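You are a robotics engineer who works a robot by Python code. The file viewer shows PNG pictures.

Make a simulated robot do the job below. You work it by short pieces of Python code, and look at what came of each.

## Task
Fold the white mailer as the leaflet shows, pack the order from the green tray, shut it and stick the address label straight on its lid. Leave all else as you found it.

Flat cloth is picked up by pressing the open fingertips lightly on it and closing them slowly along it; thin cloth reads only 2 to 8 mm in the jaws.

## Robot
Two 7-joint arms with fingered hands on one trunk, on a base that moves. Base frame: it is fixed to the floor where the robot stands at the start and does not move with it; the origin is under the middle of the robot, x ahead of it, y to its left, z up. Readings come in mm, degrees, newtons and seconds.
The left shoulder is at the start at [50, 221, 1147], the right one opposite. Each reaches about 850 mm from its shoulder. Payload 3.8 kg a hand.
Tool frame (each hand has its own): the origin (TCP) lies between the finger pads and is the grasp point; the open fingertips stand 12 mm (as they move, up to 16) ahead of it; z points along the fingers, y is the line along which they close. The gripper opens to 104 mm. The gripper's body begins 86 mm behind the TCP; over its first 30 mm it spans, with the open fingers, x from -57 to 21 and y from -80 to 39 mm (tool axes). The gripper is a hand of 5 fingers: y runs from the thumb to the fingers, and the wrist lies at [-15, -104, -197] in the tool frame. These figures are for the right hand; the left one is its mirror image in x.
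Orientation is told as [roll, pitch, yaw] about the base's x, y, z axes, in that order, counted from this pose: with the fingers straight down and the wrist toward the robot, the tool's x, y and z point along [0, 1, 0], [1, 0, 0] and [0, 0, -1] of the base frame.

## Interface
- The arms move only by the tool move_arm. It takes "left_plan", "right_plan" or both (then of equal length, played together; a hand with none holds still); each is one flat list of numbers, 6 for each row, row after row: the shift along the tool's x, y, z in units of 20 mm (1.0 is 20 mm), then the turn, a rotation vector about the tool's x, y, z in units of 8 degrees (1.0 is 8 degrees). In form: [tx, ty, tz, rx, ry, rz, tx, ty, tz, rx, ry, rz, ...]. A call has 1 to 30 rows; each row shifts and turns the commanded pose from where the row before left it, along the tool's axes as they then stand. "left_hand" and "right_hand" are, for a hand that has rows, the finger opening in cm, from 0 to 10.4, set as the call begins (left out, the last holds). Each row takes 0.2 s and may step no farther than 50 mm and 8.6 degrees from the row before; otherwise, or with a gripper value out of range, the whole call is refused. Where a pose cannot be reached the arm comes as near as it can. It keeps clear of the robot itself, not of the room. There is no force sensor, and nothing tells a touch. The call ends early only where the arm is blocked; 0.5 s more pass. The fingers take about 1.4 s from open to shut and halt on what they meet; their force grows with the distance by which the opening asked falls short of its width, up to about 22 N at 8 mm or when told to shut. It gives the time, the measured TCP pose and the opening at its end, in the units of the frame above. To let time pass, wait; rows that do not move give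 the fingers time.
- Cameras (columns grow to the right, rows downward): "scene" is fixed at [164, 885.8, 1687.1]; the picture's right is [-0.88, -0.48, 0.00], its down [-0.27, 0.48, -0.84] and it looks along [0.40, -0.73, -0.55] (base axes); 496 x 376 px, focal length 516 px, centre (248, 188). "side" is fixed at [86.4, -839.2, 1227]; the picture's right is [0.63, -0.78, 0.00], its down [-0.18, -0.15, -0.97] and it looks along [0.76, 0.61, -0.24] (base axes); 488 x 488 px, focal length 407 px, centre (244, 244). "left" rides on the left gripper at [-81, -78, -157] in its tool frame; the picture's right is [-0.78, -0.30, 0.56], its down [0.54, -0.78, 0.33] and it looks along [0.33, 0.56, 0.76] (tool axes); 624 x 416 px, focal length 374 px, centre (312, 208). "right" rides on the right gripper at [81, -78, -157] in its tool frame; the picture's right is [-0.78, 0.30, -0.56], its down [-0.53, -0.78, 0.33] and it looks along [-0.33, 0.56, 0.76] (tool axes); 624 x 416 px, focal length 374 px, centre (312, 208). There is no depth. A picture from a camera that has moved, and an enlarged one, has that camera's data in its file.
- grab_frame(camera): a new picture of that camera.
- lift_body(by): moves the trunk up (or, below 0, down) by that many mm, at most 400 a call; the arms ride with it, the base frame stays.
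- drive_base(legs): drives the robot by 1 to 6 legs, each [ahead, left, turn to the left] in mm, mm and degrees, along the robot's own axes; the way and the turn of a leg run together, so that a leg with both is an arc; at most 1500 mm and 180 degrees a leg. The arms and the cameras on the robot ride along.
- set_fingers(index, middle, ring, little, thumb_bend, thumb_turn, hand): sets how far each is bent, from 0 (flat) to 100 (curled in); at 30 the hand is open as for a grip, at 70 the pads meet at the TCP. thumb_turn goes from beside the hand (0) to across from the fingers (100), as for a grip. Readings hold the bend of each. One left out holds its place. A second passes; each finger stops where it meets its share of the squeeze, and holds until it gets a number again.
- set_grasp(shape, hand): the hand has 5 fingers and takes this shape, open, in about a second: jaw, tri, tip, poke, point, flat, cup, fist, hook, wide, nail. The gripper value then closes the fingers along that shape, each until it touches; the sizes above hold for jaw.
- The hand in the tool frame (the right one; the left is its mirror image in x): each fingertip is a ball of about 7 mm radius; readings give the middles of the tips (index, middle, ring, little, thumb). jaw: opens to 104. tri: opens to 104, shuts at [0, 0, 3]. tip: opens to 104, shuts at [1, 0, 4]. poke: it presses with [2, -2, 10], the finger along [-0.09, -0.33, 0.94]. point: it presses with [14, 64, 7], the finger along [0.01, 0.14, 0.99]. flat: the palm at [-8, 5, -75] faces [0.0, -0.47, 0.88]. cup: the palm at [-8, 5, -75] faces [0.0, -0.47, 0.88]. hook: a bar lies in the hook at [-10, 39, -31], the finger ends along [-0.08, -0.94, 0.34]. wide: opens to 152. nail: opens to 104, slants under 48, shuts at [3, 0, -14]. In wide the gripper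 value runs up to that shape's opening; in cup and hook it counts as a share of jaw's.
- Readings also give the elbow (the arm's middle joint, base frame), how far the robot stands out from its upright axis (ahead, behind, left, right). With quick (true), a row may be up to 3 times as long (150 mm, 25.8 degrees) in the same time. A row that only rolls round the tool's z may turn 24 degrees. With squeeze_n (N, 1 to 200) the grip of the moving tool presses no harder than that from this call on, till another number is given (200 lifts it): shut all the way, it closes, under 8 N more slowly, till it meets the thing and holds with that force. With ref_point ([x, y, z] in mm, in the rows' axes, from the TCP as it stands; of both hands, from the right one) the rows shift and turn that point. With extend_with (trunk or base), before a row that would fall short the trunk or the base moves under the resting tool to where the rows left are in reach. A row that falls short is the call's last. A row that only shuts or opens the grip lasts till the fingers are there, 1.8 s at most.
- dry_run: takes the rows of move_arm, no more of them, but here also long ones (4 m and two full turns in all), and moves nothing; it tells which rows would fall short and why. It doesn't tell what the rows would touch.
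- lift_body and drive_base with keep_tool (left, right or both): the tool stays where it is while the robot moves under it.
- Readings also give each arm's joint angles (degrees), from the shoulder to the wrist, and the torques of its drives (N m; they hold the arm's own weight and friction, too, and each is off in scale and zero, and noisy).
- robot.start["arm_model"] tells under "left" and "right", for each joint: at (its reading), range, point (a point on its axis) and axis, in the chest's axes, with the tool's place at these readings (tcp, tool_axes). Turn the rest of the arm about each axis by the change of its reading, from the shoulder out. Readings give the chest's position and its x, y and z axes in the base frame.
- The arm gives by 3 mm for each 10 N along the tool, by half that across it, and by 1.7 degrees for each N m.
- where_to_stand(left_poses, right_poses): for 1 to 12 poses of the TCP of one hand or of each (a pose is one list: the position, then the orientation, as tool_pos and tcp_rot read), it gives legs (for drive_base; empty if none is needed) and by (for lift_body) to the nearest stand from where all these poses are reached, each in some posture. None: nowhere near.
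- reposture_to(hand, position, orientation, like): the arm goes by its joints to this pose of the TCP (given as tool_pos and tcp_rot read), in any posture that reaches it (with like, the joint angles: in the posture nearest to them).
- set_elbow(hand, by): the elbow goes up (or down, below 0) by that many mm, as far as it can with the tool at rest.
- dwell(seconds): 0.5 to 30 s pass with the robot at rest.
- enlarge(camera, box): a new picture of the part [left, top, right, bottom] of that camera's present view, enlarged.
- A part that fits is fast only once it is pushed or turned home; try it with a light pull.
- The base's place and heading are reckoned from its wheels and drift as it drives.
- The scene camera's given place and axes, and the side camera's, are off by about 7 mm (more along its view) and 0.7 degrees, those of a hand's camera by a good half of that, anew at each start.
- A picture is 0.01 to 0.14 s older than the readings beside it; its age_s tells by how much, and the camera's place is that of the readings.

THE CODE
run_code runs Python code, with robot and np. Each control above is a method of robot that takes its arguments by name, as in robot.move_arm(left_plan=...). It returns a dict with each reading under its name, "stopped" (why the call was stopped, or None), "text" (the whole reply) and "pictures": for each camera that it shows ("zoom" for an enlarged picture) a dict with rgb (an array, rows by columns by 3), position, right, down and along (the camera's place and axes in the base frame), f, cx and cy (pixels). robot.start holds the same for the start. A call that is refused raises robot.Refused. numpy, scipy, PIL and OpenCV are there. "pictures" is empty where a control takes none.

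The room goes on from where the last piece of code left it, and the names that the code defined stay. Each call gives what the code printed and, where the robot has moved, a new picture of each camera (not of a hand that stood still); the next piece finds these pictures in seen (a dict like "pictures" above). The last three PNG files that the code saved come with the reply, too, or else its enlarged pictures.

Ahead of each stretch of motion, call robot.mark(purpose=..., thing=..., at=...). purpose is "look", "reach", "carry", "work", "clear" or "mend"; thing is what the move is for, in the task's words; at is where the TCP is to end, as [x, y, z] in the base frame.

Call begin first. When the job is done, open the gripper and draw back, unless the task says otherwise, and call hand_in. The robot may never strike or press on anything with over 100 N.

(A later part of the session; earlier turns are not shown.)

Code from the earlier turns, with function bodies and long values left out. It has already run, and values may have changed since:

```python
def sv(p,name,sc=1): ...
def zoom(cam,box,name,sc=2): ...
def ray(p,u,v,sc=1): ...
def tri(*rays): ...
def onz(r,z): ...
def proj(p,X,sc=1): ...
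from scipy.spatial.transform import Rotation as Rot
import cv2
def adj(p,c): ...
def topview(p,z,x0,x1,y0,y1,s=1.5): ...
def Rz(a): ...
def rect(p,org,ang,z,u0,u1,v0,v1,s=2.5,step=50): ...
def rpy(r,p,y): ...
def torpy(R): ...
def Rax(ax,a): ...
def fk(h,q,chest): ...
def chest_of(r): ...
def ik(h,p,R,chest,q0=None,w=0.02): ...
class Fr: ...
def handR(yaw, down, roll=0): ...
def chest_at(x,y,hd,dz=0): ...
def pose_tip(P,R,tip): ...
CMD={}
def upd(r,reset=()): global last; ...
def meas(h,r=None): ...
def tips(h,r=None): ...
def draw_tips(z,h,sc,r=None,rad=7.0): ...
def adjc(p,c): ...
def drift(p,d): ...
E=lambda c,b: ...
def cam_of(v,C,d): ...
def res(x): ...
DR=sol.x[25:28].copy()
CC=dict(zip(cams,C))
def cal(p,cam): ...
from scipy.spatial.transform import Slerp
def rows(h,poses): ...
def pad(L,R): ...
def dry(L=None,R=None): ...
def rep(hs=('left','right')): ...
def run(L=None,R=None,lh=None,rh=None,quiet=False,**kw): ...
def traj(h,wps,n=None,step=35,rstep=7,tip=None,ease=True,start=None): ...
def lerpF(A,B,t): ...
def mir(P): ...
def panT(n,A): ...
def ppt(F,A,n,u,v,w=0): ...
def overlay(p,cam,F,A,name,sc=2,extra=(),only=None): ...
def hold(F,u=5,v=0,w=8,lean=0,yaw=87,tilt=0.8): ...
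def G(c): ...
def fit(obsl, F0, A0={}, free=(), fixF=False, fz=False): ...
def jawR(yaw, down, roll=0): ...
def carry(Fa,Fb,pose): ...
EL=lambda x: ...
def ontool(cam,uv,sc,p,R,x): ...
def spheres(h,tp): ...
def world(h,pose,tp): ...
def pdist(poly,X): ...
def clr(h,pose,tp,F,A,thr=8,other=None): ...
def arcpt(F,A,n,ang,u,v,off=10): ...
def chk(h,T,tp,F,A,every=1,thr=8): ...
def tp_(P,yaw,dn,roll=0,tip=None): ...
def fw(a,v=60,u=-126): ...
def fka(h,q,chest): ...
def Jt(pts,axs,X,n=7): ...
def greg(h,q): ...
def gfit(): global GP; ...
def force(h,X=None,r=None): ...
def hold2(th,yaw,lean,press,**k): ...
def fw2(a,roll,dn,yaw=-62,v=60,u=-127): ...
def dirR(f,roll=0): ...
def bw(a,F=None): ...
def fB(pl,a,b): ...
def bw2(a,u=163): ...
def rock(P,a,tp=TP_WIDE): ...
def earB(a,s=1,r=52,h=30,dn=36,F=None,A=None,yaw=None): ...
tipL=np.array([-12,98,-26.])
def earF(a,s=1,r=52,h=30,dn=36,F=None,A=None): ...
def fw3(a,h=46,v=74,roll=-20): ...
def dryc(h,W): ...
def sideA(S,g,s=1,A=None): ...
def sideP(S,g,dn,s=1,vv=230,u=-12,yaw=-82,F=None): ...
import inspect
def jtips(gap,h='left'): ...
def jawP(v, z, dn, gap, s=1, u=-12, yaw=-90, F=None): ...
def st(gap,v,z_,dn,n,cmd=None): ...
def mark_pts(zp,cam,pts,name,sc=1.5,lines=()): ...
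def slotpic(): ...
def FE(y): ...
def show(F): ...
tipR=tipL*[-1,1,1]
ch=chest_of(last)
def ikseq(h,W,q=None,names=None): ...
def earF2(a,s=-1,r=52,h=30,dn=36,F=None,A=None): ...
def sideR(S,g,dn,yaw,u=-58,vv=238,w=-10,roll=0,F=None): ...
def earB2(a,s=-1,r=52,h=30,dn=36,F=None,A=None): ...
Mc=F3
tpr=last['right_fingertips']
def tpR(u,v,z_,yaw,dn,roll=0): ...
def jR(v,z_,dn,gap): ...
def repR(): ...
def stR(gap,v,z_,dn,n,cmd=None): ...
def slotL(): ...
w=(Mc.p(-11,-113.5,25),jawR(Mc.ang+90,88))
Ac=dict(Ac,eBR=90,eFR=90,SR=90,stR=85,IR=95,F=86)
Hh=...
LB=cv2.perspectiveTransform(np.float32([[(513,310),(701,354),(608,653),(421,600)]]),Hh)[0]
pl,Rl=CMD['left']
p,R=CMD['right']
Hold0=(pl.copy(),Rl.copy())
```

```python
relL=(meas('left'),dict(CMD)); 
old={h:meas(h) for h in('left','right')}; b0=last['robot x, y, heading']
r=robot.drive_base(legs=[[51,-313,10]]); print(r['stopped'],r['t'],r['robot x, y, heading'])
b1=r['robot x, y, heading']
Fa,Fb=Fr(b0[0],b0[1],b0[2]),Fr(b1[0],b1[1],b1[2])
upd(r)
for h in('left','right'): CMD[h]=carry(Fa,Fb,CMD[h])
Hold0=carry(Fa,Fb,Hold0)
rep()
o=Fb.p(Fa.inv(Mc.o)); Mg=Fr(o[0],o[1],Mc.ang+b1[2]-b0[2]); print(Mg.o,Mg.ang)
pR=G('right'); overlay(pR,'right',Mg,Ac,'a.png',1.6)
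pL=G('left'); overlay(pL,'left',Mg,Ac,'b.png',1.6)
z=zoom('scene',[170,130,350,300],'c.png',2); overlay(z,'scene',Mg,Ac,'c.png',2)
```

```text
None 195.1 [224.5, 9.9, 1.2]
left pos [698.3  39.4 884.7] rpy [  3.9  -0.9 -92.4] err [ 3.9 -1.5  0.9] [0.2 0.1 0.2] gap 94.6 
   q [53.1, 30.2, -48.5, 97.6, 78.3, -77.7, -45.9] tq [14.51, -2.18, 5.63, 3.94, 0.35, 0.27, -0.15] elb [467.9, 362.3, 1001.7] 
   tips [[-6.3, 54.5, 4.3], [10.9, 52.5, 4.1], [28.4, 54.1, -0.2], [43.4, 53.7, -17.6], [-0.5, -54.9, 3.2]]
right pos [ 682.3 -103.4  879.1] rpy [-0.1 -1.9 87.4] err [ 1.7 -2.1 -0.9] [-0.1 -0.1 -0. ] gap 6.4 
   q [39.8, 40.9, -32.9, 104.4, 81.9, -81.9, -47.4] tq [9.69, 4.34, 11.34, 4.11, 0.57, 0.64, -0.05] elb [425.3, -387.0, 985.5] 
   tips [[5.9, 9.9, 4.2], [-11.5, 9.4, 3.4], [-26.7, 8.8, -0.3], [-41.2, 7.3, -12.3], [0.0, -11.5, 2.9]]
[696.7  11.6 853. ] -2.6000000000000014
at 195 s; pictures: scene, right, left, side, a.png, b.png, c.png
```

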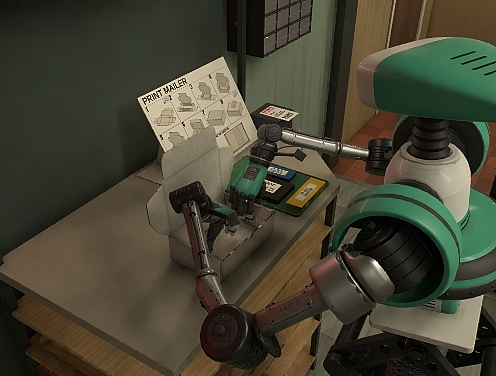

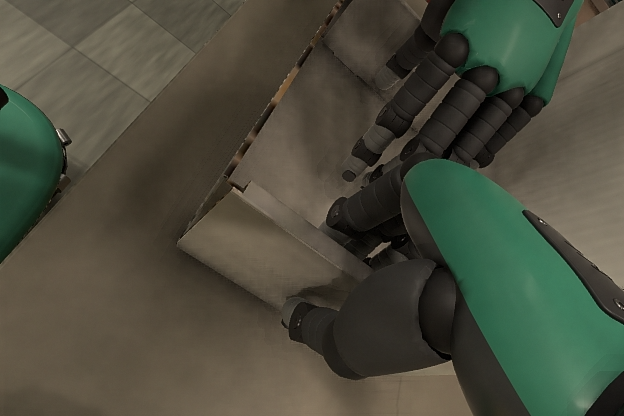

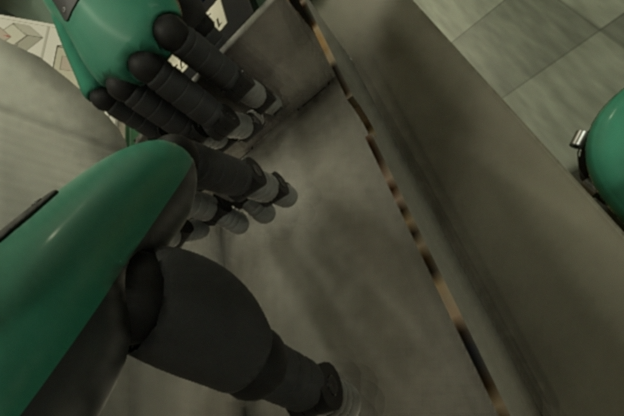

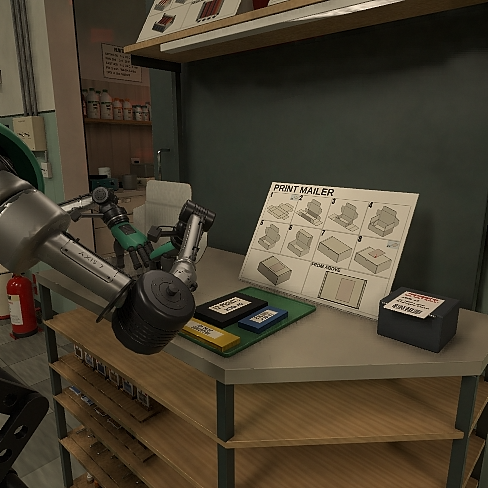

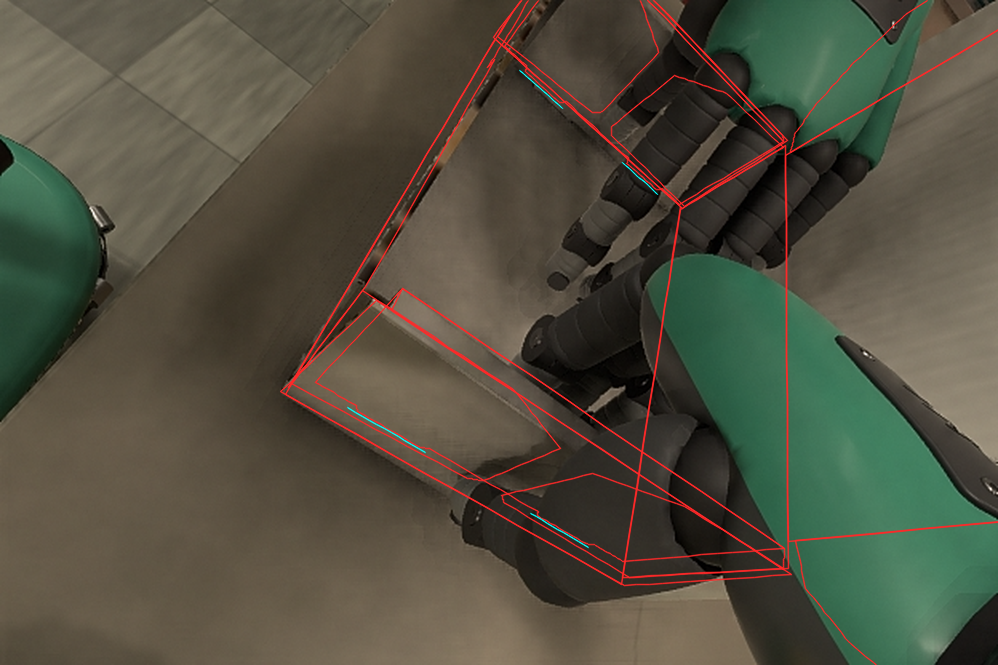

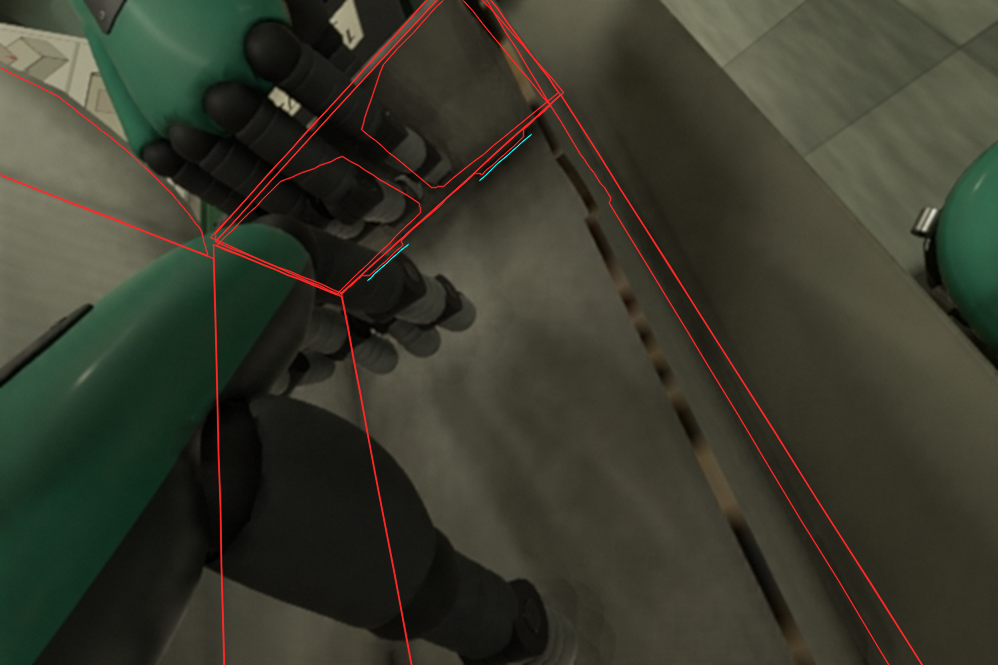

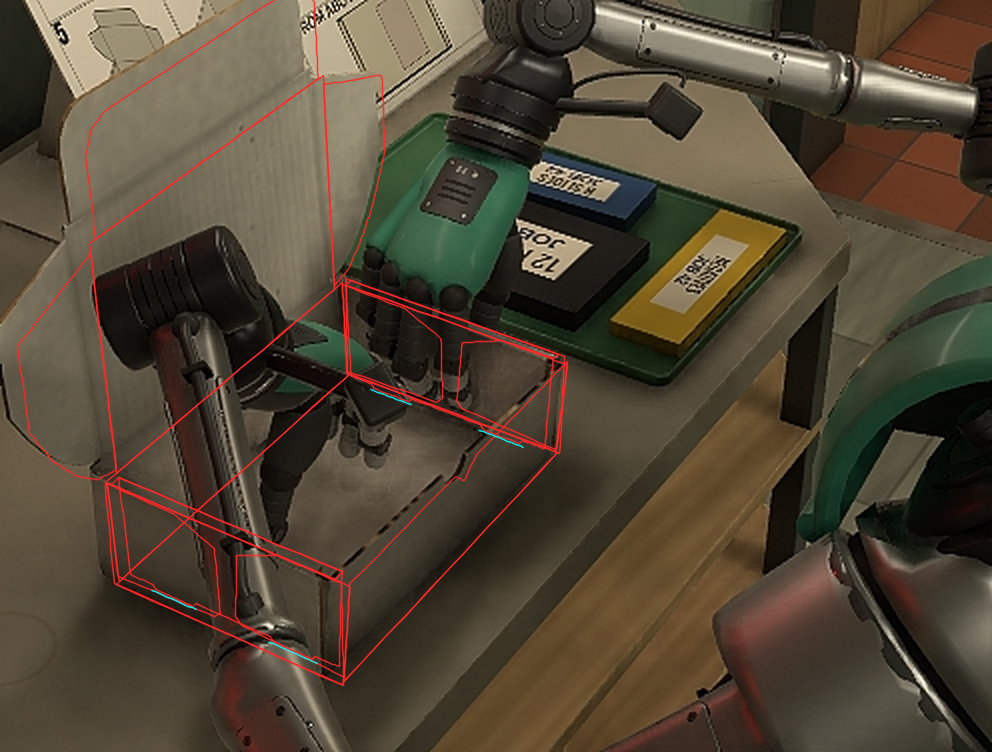

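```python
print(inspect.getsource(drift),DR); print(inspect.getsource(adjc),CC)
obs=[(pR,'right',1.6,'SR',(-76,-186.5),(371,301)),(pR,'right',1.6,'IR',(-72,-193),(397,291)),(pR,'right',1.6,'IL',(-69,259.5),(521,60)),
(pL,'left',1.6,'F',(-144,-11),(556,156)),(pL,'left',1.6,'F',(-144,11),(586,220)),(pL,'left',1.6,'F',(-144,90),(786,640))]
F4,A4=fit(obs[:5],Mg,Ac,free=())
overlay(pR,'right',F4,Ac,'a.png',1.6); overlay(pL,'left',F4,Ac,'b.png',1.6); overlay(z,'scene',F4,Ac,'c.png',2)
```

```text
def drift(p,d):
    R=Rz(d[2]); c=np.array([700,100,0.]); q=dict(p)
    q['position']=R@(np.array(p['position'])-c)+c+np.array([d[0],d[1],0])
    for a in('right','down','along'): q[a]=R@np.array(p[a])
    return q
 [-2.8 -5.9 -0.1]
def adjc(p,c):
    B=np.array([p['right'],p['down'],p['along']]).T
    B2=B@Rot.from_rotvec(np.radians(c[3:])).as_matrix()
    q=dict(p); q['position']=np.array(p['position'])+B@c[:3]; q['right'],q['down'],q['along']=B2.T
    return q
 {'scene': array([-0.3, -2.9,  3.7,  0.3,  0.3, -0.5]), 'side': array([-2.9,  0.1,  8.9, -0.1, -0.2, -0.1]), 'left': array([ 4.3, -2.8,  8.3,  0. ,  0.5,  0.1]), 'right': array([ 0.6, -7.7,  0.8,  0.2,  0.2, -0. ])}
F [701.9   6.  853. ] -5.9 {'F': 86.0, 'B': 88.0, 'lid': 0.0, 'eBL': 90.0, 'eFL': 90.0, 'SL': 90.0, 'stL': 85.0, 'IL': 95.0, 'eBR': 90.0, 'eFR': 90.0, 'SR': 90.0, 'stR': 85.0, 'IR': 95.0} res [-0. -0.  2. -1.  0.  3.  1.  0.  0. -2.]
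at 195 s; pictures: a.png, b.png, c.png
```

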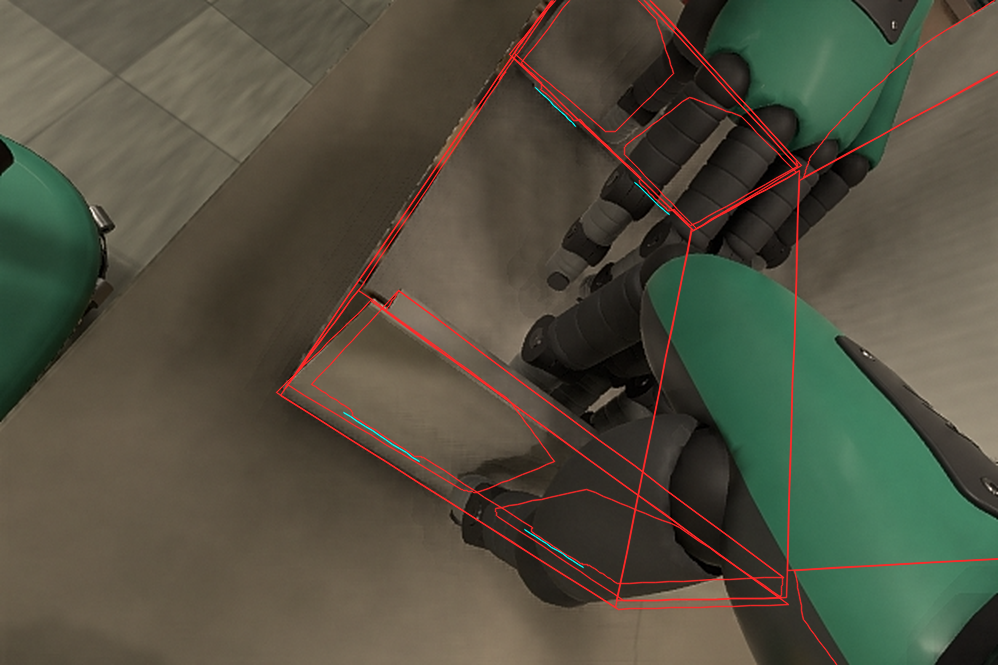

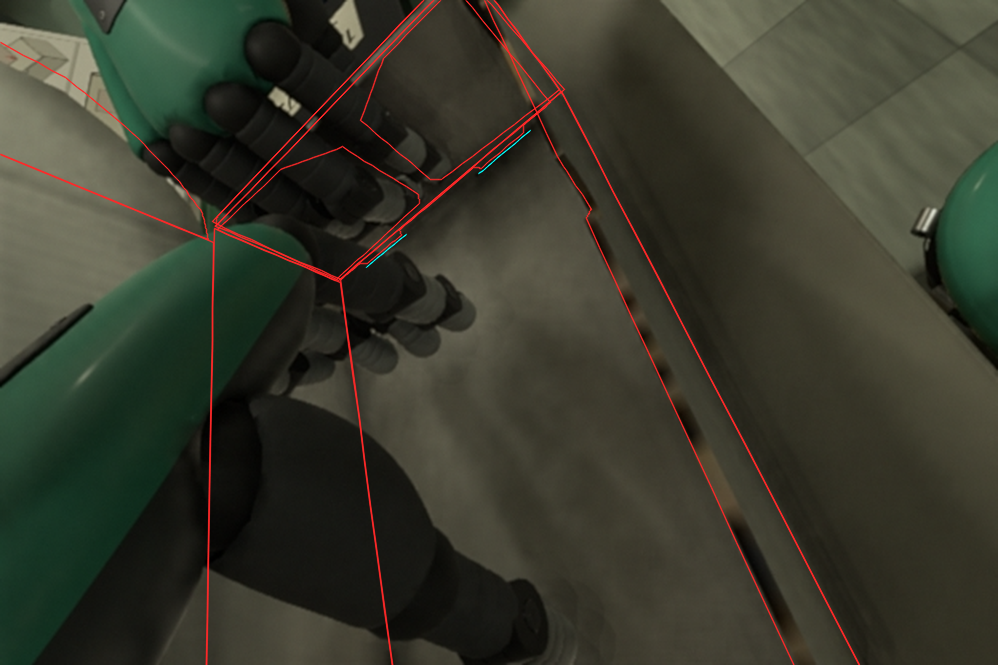

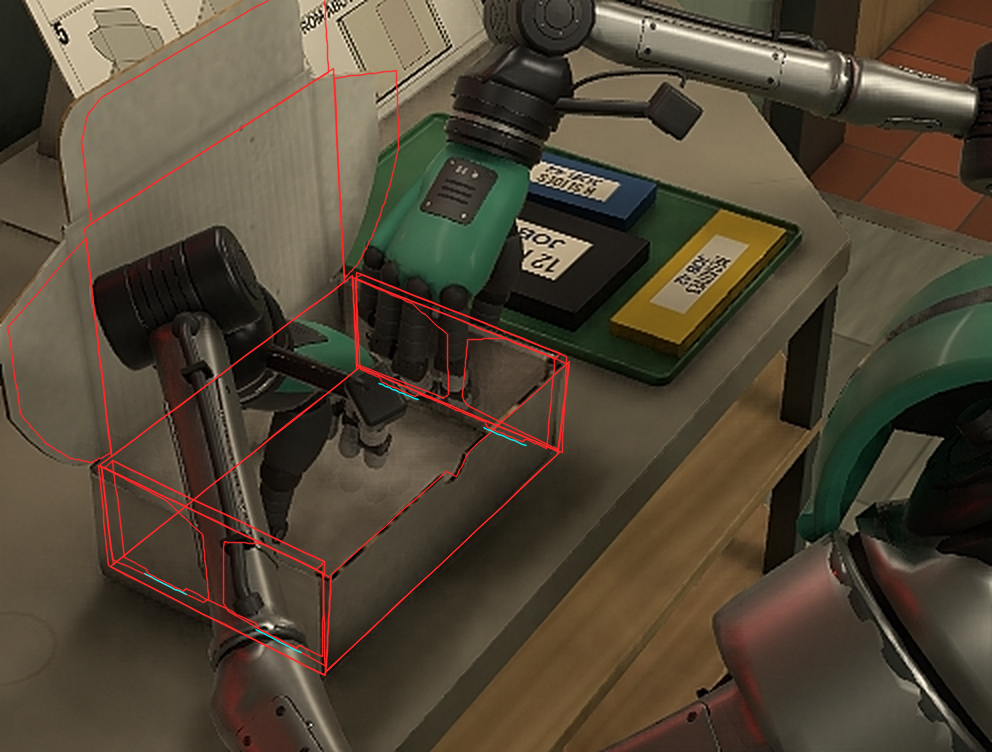

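```python
Mc=Fr(702,7.5,-5.4); ch=chest_of(last)
TJ93=np.array(last['left_fingertips'])
HL=hold2(Mc.p(0,82,0)[:2],Mc.ang-90,-4,11,tp=TJ93)
def lfP(a,s=-1,r=47,hu=212,dn=22,A=None,w=-10,yaw=None):
    n='lf'+('L' if s>0 else 'R'); B=dict(A or Ac); B[n]=a
    y=np.interp(a,[0,60,130],[-94,-82,-66]) if yaw is None else yaw
    return pose_tip(ppt(Mc,B,n,hu,s*(105+r),w),handR(Mc.ang+s*y,dn,0),tipL*[s,1,1])
p,R=CMD['right']; w1=lfP(-18)
Rm=Slerp([0,1],Rot.from_matrix([R,w1[1]]))
W=[(p+[0,0,35],R),(Mc.p(-10,-122,92),R),(Mc.p(0,-185,112),Rm(0.4).as_matrix()),(Mc.p(45,-290,112),Rm(0.9).as_matrix())]
TR=[(p+[0,0,2],R)]+traj('right',W,step=36)
TL=traj('left',[(HL[0]+[0,0,22],HL[1]),HL],n=4)
for i,w in enumerate(TR):
    c=clr('right',w,jtips(min(45,20+15*i),'right'),Mc,Ac,8,world('left',HL,TJ93))
    if c: print(i,c)
print(len(TR),Mc.inv(w1[0]))
dryc('right',W+[w1]+[lfP(a) for a in(0,45,90,128)])
```

```text
0 ['eFR:thumb 3', 'eFR:thumb_tip 4', 'SR:thumb 1', 'SR:thumb_tip 1', 'stR:thumb 3', 'IR:index_tip 6', 'IR:middle_tip 7']
1 ['SR:thumb 7']
9 [ 120.9 -240.3  101.4]
every row is in reach
at 195 s; pictures: scene, side
```

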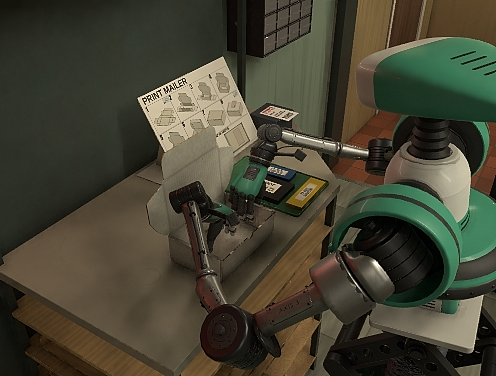

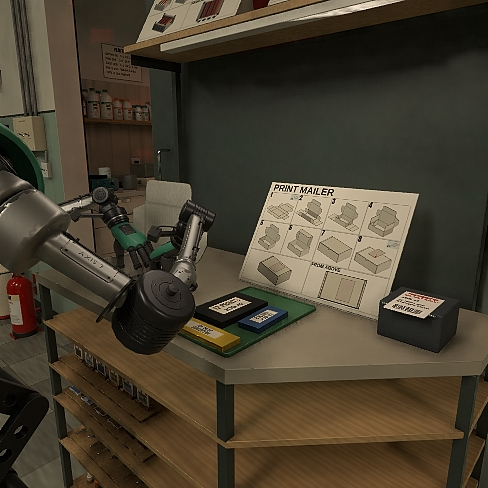

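```python
robot.mark(purpose='reach',thing='right side flap of the lid',at=[float(a) for a in w1[0]])
run(L=TL,R=TR,rh=5.0,quiet=True)
r=robot.set_fingers(index=0,middle=100,ring=100,little=100,thumb_bend=58,thumb_turn=100,hand='right'); upd(r)
print(r['t'],r['right_bend'],force('left'),Mc.inv(tips('left')).round(0))
pR=G('right'); overlay(pR,'right',Mc,Ac,'a.png',1.6)
z=zoom('side',[120,170,260,310],'b.png',2); overlay(z,'side',Mc,Ac,'b.png',2)
z2=zoom('scene',[140,110,320,290],'c.png',2); overlay(z2,'scene',Mc,Ac,'c.png',2)
```

```text
199.2 [21.0, 76.0, 76.0, 75.0, 58.0, 100.0] [ -0.1  -4.4 -16.2] [[ -2. -28.   6.]
 [ 15. -28.   7.]
 [ 32. -29.  13.]
 [ 46. -28.  31.]
 [  4.  80.   5.]]
at 199 s; pictures: scene, right, left, side, a.png, b.png, c.png
```

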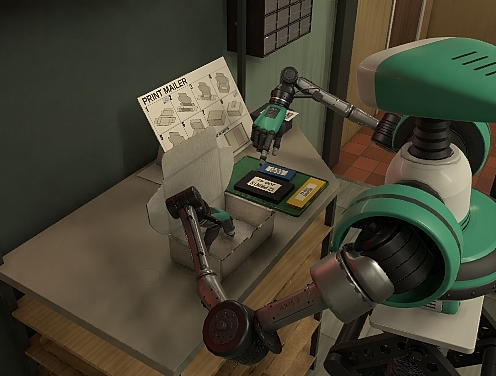

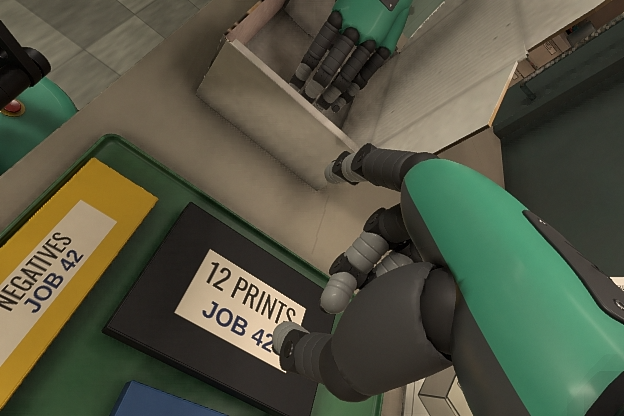

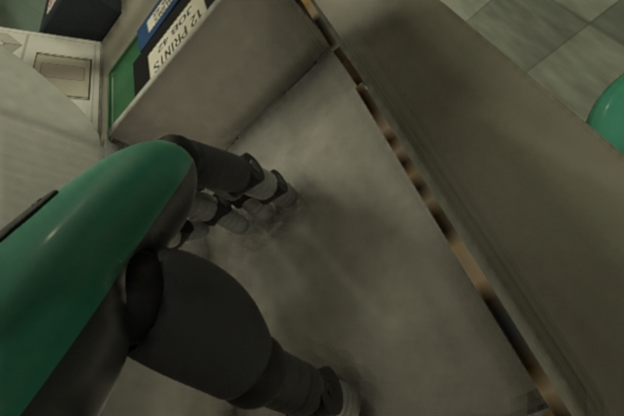

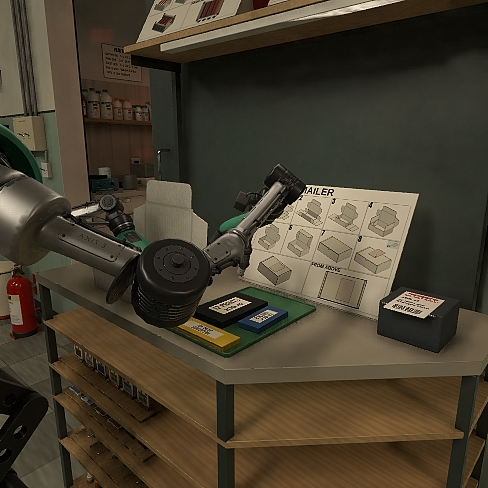

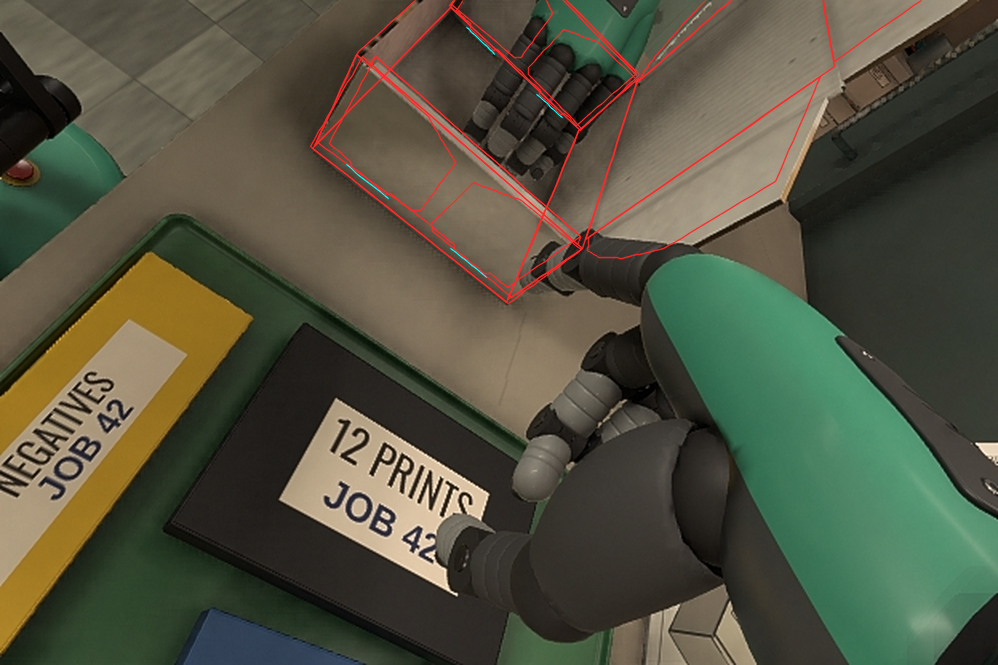

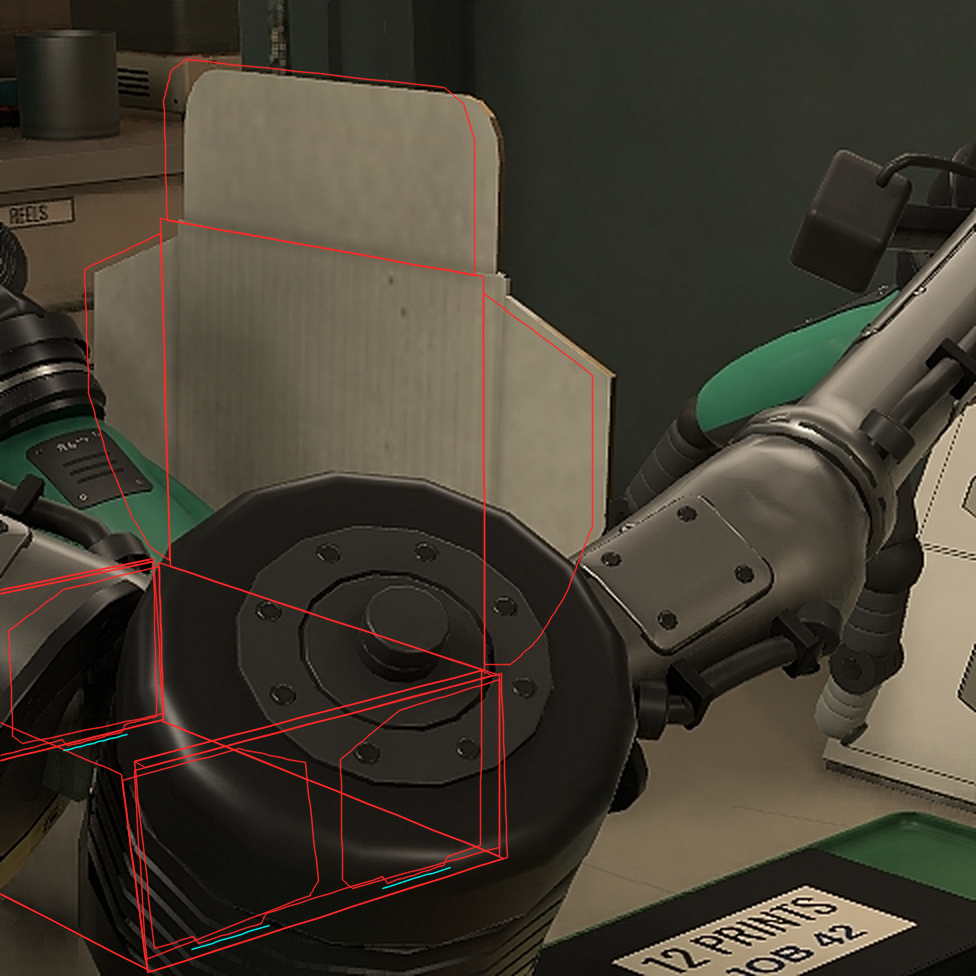

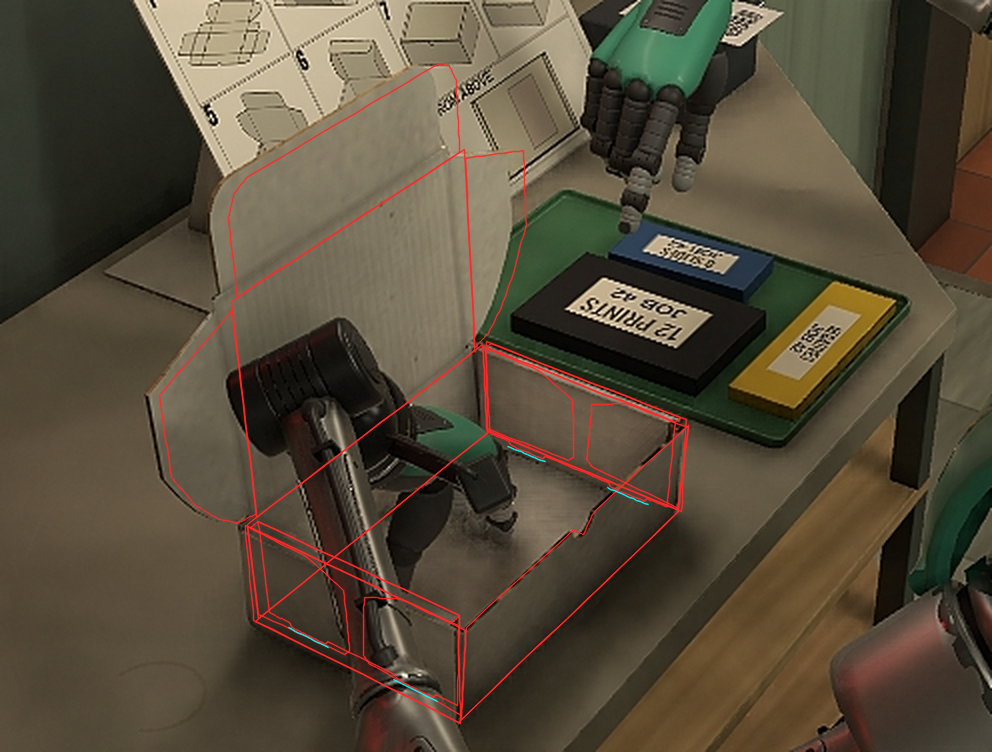

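```python
from scipy.optimize import least_squares
OB=[(pR,'right',1.6,'lfR',(260,-165,0),(783,198)),(pR,'right',1.6,'lfR',(281,-105,0),(828,97)),(pR,'right',1.6,'base',(-76,-118,-2),(314,150)),(pR,'right',1.6,'base',(75,-118,-2),(509,304)),(pR,'right',1.6,'SR',(-76,-186.5,-2),(363,66)),
(z2,'scene',2,'lfL',(260,165,0),(148,395)),(z2,'scene',2,'lfR',(260,-165,0),(508,152)),(z2,'scene',2,'lid',(287,105,0),(214,298)),(z2,'scene',2,'base',(-76,118,-2),(460,720)),(z2,'scene',2,'F',(-144,-113.5,0),(686,427)),(z2,'scene',2,'base',(75,118,-2),(250,622)),
(z,'side',2,'lfR',(260,-165,0),(610,377)),(z,'side',2,'lfL',(260,165,0),(95,273)),(z,'side',2,'lid',(287,-105,0),(502,274))]
DR0=DR.copy()
def jf(x):
    F=Fr(*x[:3]); A=dict(Ac,lid=x[3],lfR=x[4],lfL=x[5]); out=[]
    for p,c,sc,n,uvw,px in OB:
        q=adjc(p,CC[c]); q=drift(q,x[6:9]) if c in('scene','side') else q
        out.append(proj(q,ppt(F,A,n,*uvw),sc)-px)
    return np.concatenate(out+[[x[8]*10]])
s=least_squares(jf,[702,7.5,-5.4,-3,0,0,*DR0]); print(s.x.round(1),s.fun.round(0))
zc=cal(pR,'right')
for nm,zz,pts in(('black',870,[(304,323),(163,528)]),('yellow',865.5,[(151,252),(253,317)]),('blue',867,[(210,609)])):
    for px in pts: print(nm,onz(ray(zc,*px,1.6),zz).round(1))
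```

```text
[703.1   7.4  -5.   -3.3   0.5   1.2  -3.2  -6.7  -0.1] [ 5. -2.  5. -4. -4.  3. -1.  4.  1. -5.  1. -2.  3. -4.  3. -0. -3.  8. -1. -3. -1.  3. -0. -5.  0. -5.  2.  1. -1.]
black [ 658.5 -216.4  870. ]
black [ 651.  -318.2  870. ]
yellow [ 590.8 -221.2  865.5]
yellow [ 638.6 -224.2  865.5]
blue [ 678.6 -335.9  867. ]
at 199 s; pictures: none, as the robot has not moved
```

```python
Mc=Fr(703.1,7.4,-5.0); DR=np.array([-3.2,-6.7,-0.1]); Ac=dict(Ac,lid=-3.3)
w1=lfP(-16)
Ta=traj('right',[tpR(95,-190,140,94,22),w1],step=20,tip=tipR)
chk('right',Ta,tpr,Mc,Ac,thr=10)
Tb=traj('right',[lfP(a) for a in(0,20,40,60,80,100,115,128)],step=12,tip=tipR,start=Ta[-1])
print(len(Ta),len(Tb))
run(R=Ta,quiet=True); print(last['right_bend'])
robot.mark(purpose='work',thing='right side flap of the lid',at=[float(a) for a in Tb[-1][0]])
run(R=Tb,quiet=True)
print(last['t'],Mc.inv(tips('right')[0]),Mc.inv(Tb[-1][0]+Tb[-1][1]@tipR),force('right',tipR),force('left'),last['right_bend'])
A=dict(Ac,lfR=128)
pR=G('right'); overlay(pR,'right',Mc,A,'a.png',1.6)
z2=zoom('scene',[140,110,320,290],'c.png',2); overlay(z2,'scene',Mc,A,'c.png',2)
```

```text
7 12
[0.0, 95.0, 93.0, 89.0, 58.0, 100.0]
204.0 [ 45.2 -91.4 141.1] [ 39.3 -83.9 142.2] [-3.1  7.9 -2.7] [  4.1  -3.3 -16. ] [0.0, 100.0, 100.0, 100.0, 58.0, 100.0]
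at 204 s; pictures: scene, right, side, a.png, c.png
```

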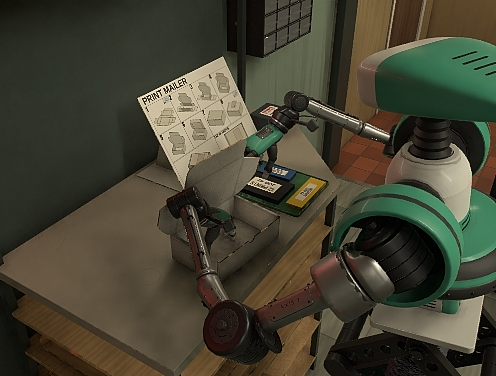

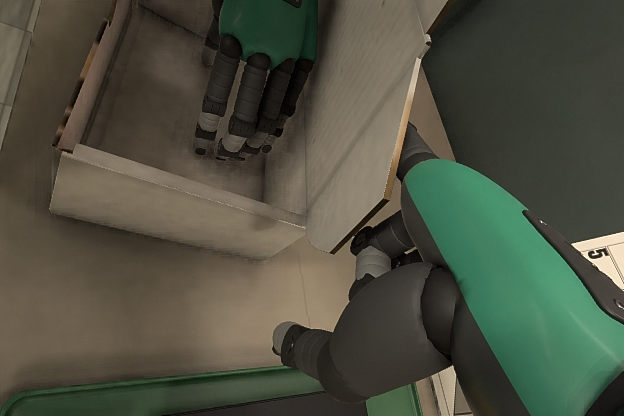

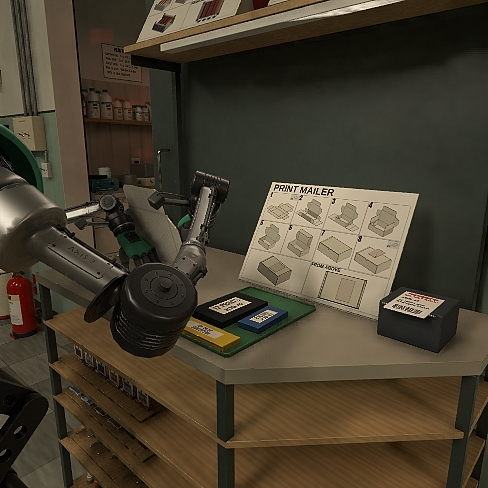

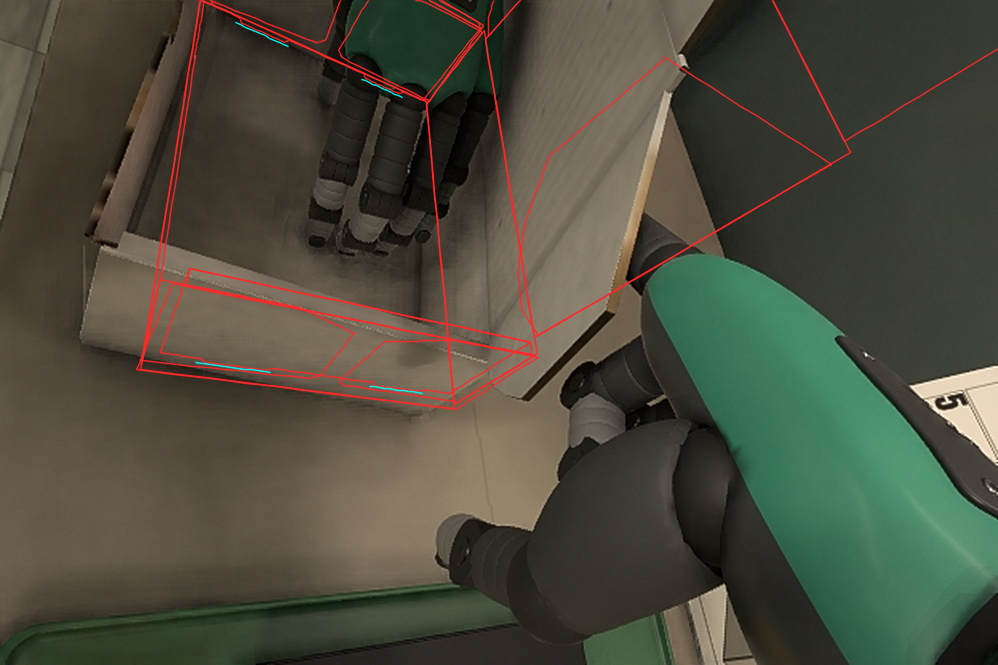

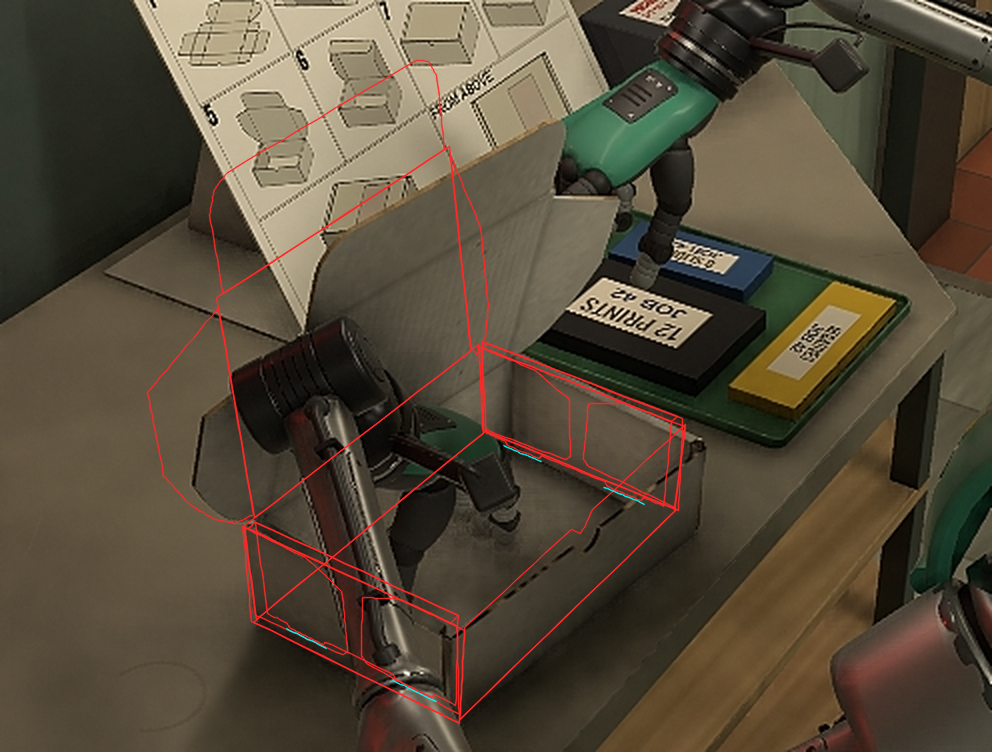

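```python
def jfit(OB,F0,A0,free,fixF=False):
    def un(x): return (F0 if fixF else Fr(*x[:3])),dict(A0,**dict(zip(free,x[3:])))
    x0=np.r_[F0.o[:2],F0.ang,[A0.get(k,0) for k in free]]
    def f(x):
        F,A=un(x)
        return np.concatenate([proj(cal(p,c),ppt(F,A,n,*uvw),sc)-px for p,c,sc,n,uvw,px in OB]+[(x-x0)*1e-3])
    s=least_squares(f,x0); F,A=un(s.x)
    print('F',F.o[:2].round(1),round(F.ang,1),{k:round(float(A[k]),1) for k in free},'res',s.fun[:2*len(OB)].round(0)); return F,A
OB=[(pR,'right',1.6,'base',(-76,-118,-2),(80,343)),(pR,'right',1.6,'base',(75,-118,-2),(420,416)),(pR,'right',1.6,'SR',(-76,-186.5,-2),(100,247)),(pR,'right',1.6,'lfR',(260,-165,0),(612,312)),(pR,'right',1.6,'lfR',(281,-105,0),(668,93)),
(z2,'scene',2,'F',(-144,-113.5,0),(703,448)),(z2,'scene',2,'lfR',(260,-165,0),(617,198)),(z2,'scene',2,'lfR',(281,-105,0),(556,196)),(z2,'scene',2,'lfL',(260,165,0),(203,417)),(z2,'scene',2,'F',(-144,113.5,0),(452,638))]
F5,A5=jfit(OB,Mc,dict(Ac,lid=20,lfR=15),('lid','lfR','lfL'))
overlay(pR,'right',F5,A5,'a.png',1.6); overlay(z2,'scene',F5,A5,'c.png',2)
print(F5.inv(tips('right')).round(0),F5.inv(tips('left')).round(0))
print(clr('right',meas('right'),last['right_fingertips'],F5,A5,10)); print(clr('left',meas('left'),last['left_fingertips'],F5,A5,10))
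```

```text
F [694.4   9.7] -10.8 {'lid': 19.7, 'lfR': 13.4, 'lfL': -4.4} res [-2.  3.  2.  4.  1. -0.  2. -1.  2. -8.  2. -5.  5.  2. -3.  2.  0. -0. -2. -4.]
[[  63.  -87.  141.]
 [  48. -193.  162.]
 [  62. -202.  166.]
 [  72. -206.  171.]
 [  36. -201.  101.]] [[  7. -28.   7.]
 [ 24. -29.   8.]
 [ 41. -26.  14.]
 [ 54. -24.  32.]
 [  2.  78.   6.]]
['lid:index -2', 'lid:index_tip -0', 'lfR:index -4', 'lfR:middle 6', 'lfR:palm -4']
['base:index 9', 'base:index_tip 0', 'base:middle 10', 'base:middle_tip 1', 'base:ring_tip 7', 'base:thumb 9', 'base:thumb_tip -2', 'lid:little 10', 'lid:palm 8', 'lid:wrist -3', 'tuck:wrist -1', 'lfL:wrist -4', 'TABLE:thumb_tip 1']
at 204 s; pictures: a.png, c.png
```

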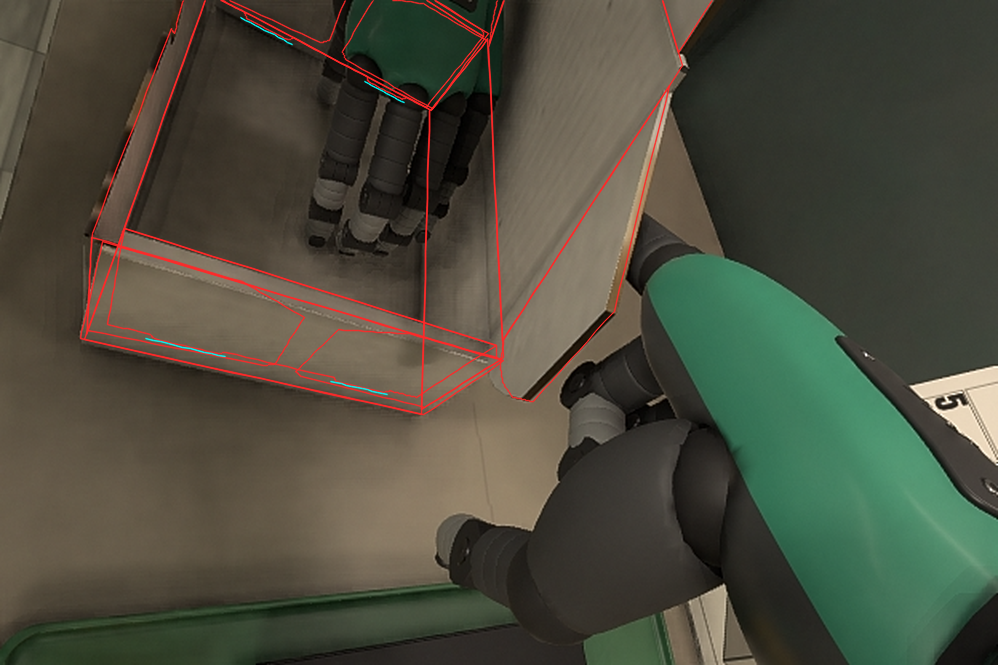

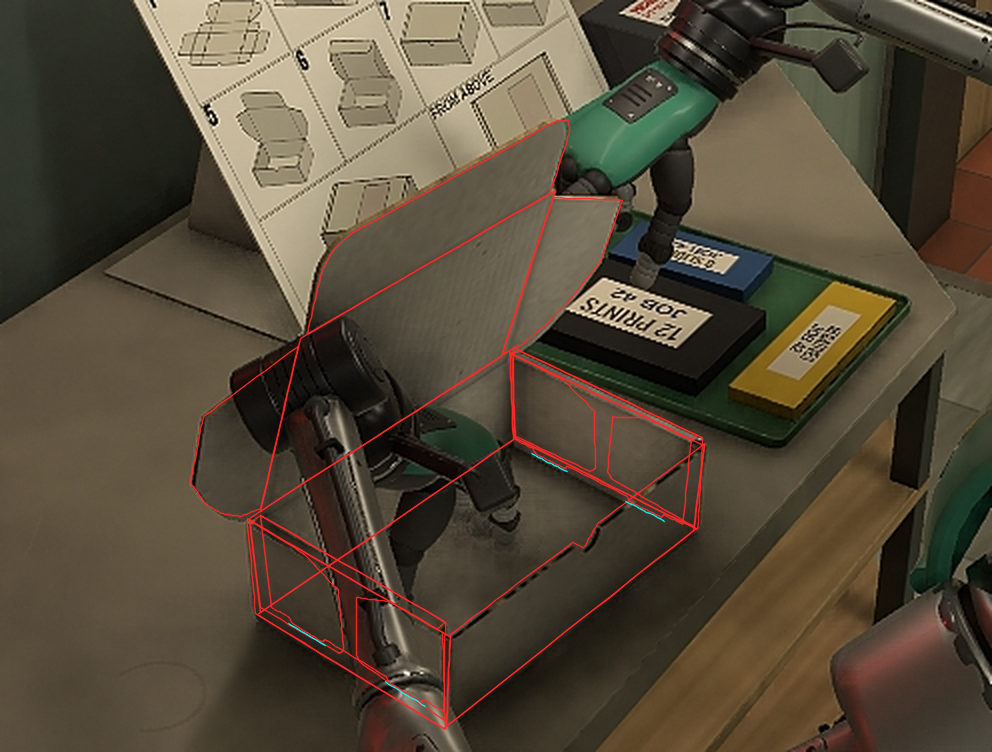

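```python
Mc=F5
W=[tpR(80,-115,141,75,22),tpR(98,-160,143,70,19),tpR(110,-178,146,56,16),tpR(112,-170,147,45,14)]
robot.mark(purpose='mend',thing='right side flap of the lid',at=[float(a) for a in W[-1][0]])
T=traj('right',W,step=18,rstep=6,tip=tipR); print(len(T))
chk('right',T[4:],tpr,Mc,dict(Ac,lid=2),thr=8)
p,R=CMD['left']
run(L=[(p-[0,0,1.5],R),(p-[0,0,3],R)],R=T,quiet=True)
print(last['t'],force('left'))
pR=G('right'); overlay(pR,'right',Mc,Ac,'a.png',1.6)
z2=zoom('scene',[140,110,320,290],'c.png',2); overlay(z2,'scene',Mc,Ac,'c.png',2)
```

```text
11
0 ['lfR:index 0', 'lfR:index_tip 6']
207.3 [  2.8  -0.4 -19.9]
at 207 s; pictures: scene, right, side, a.png, c.png
```

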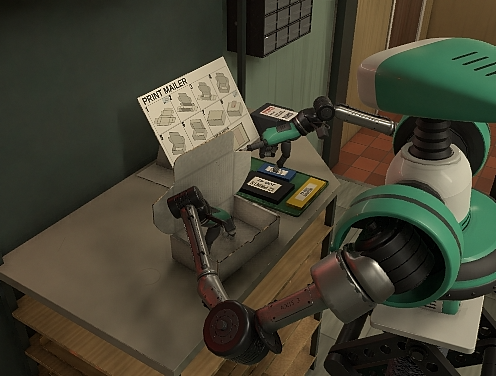

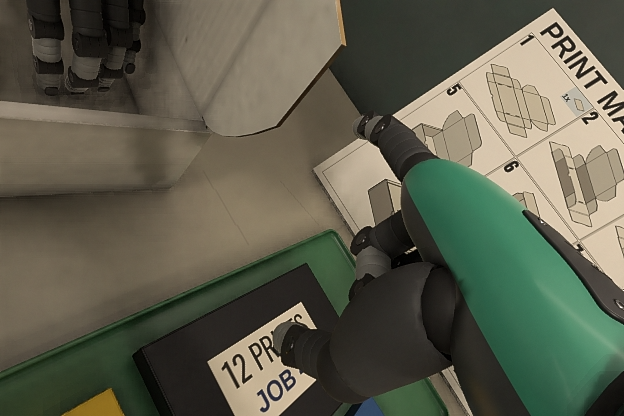

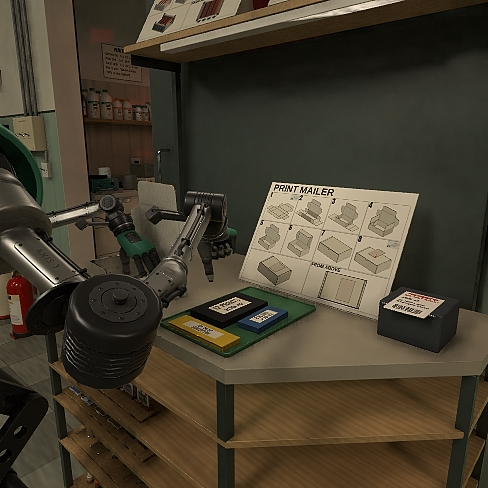

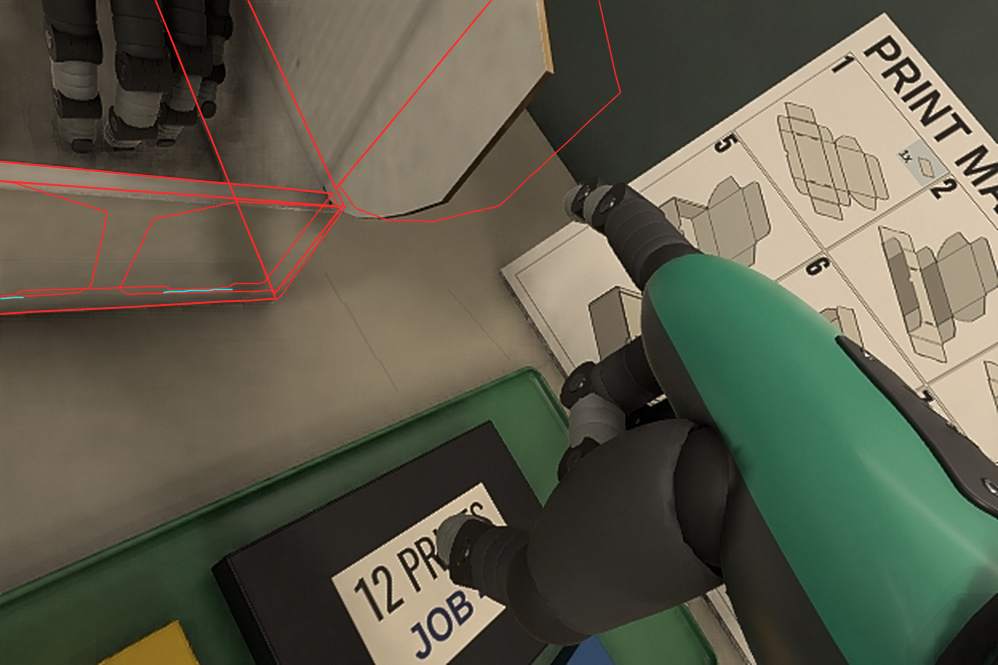

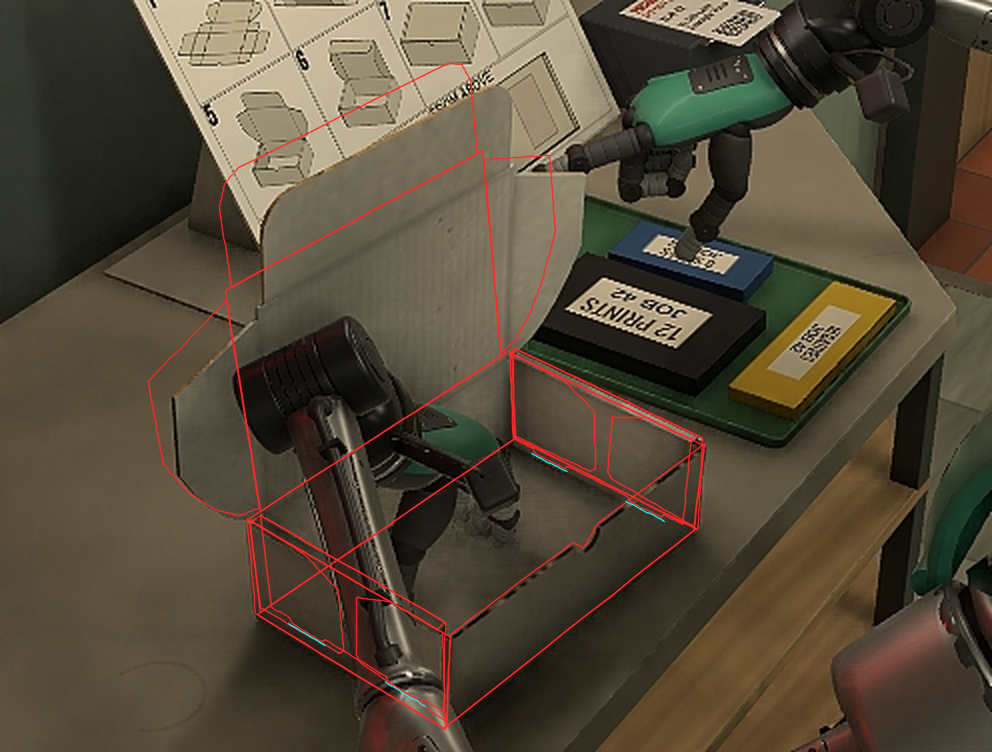

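```python
OB=[(pR,'right',1.6,'base',(75,-118,-2),(275,300)),(pR,'right',1.6,'lfR',(260,-165,0),(546,70)),(pR,'right',1.6,'lfR',(207,-165,0),(442,200)),
(z2,'scene',2,'F',(-144,-113.5,0),(703,448)),(z2,'scene',2,'lfR',(260,-165,0),(585,174)),(z2,'scene',2,'lfR',(281,-105,0),(514,175)),(z2,'scene',2,'lfL',(260,165,0),(175,399)),(z2,'scene',2,'F',(-144,113.5,0),(452,638)),(z2,'scene',2,'lid',(287,105,0),(256,308))]
F6,A6=jfit(OB,Mc,dict(Ac,lid=6,lfR=5),('lid','lfR','lfL'),fixF=True)
zz=zoom('right',[170,60,330,166],'a.png',1.6); overlay(zz,'right',F6,A6,'b.png',1.6)
```

```text
F [694.4   9.7] -10.8 {'lid': 7.0, 'lfR': 12.4, 'lfL': 1.2} res [ 4.  4.  2. -6.  3. -1.  2. -5.  5.  1.  0. -2.  1. -2. -2. -4.  2. -1.]
at 207 s; pictures: a.png, b.png
```

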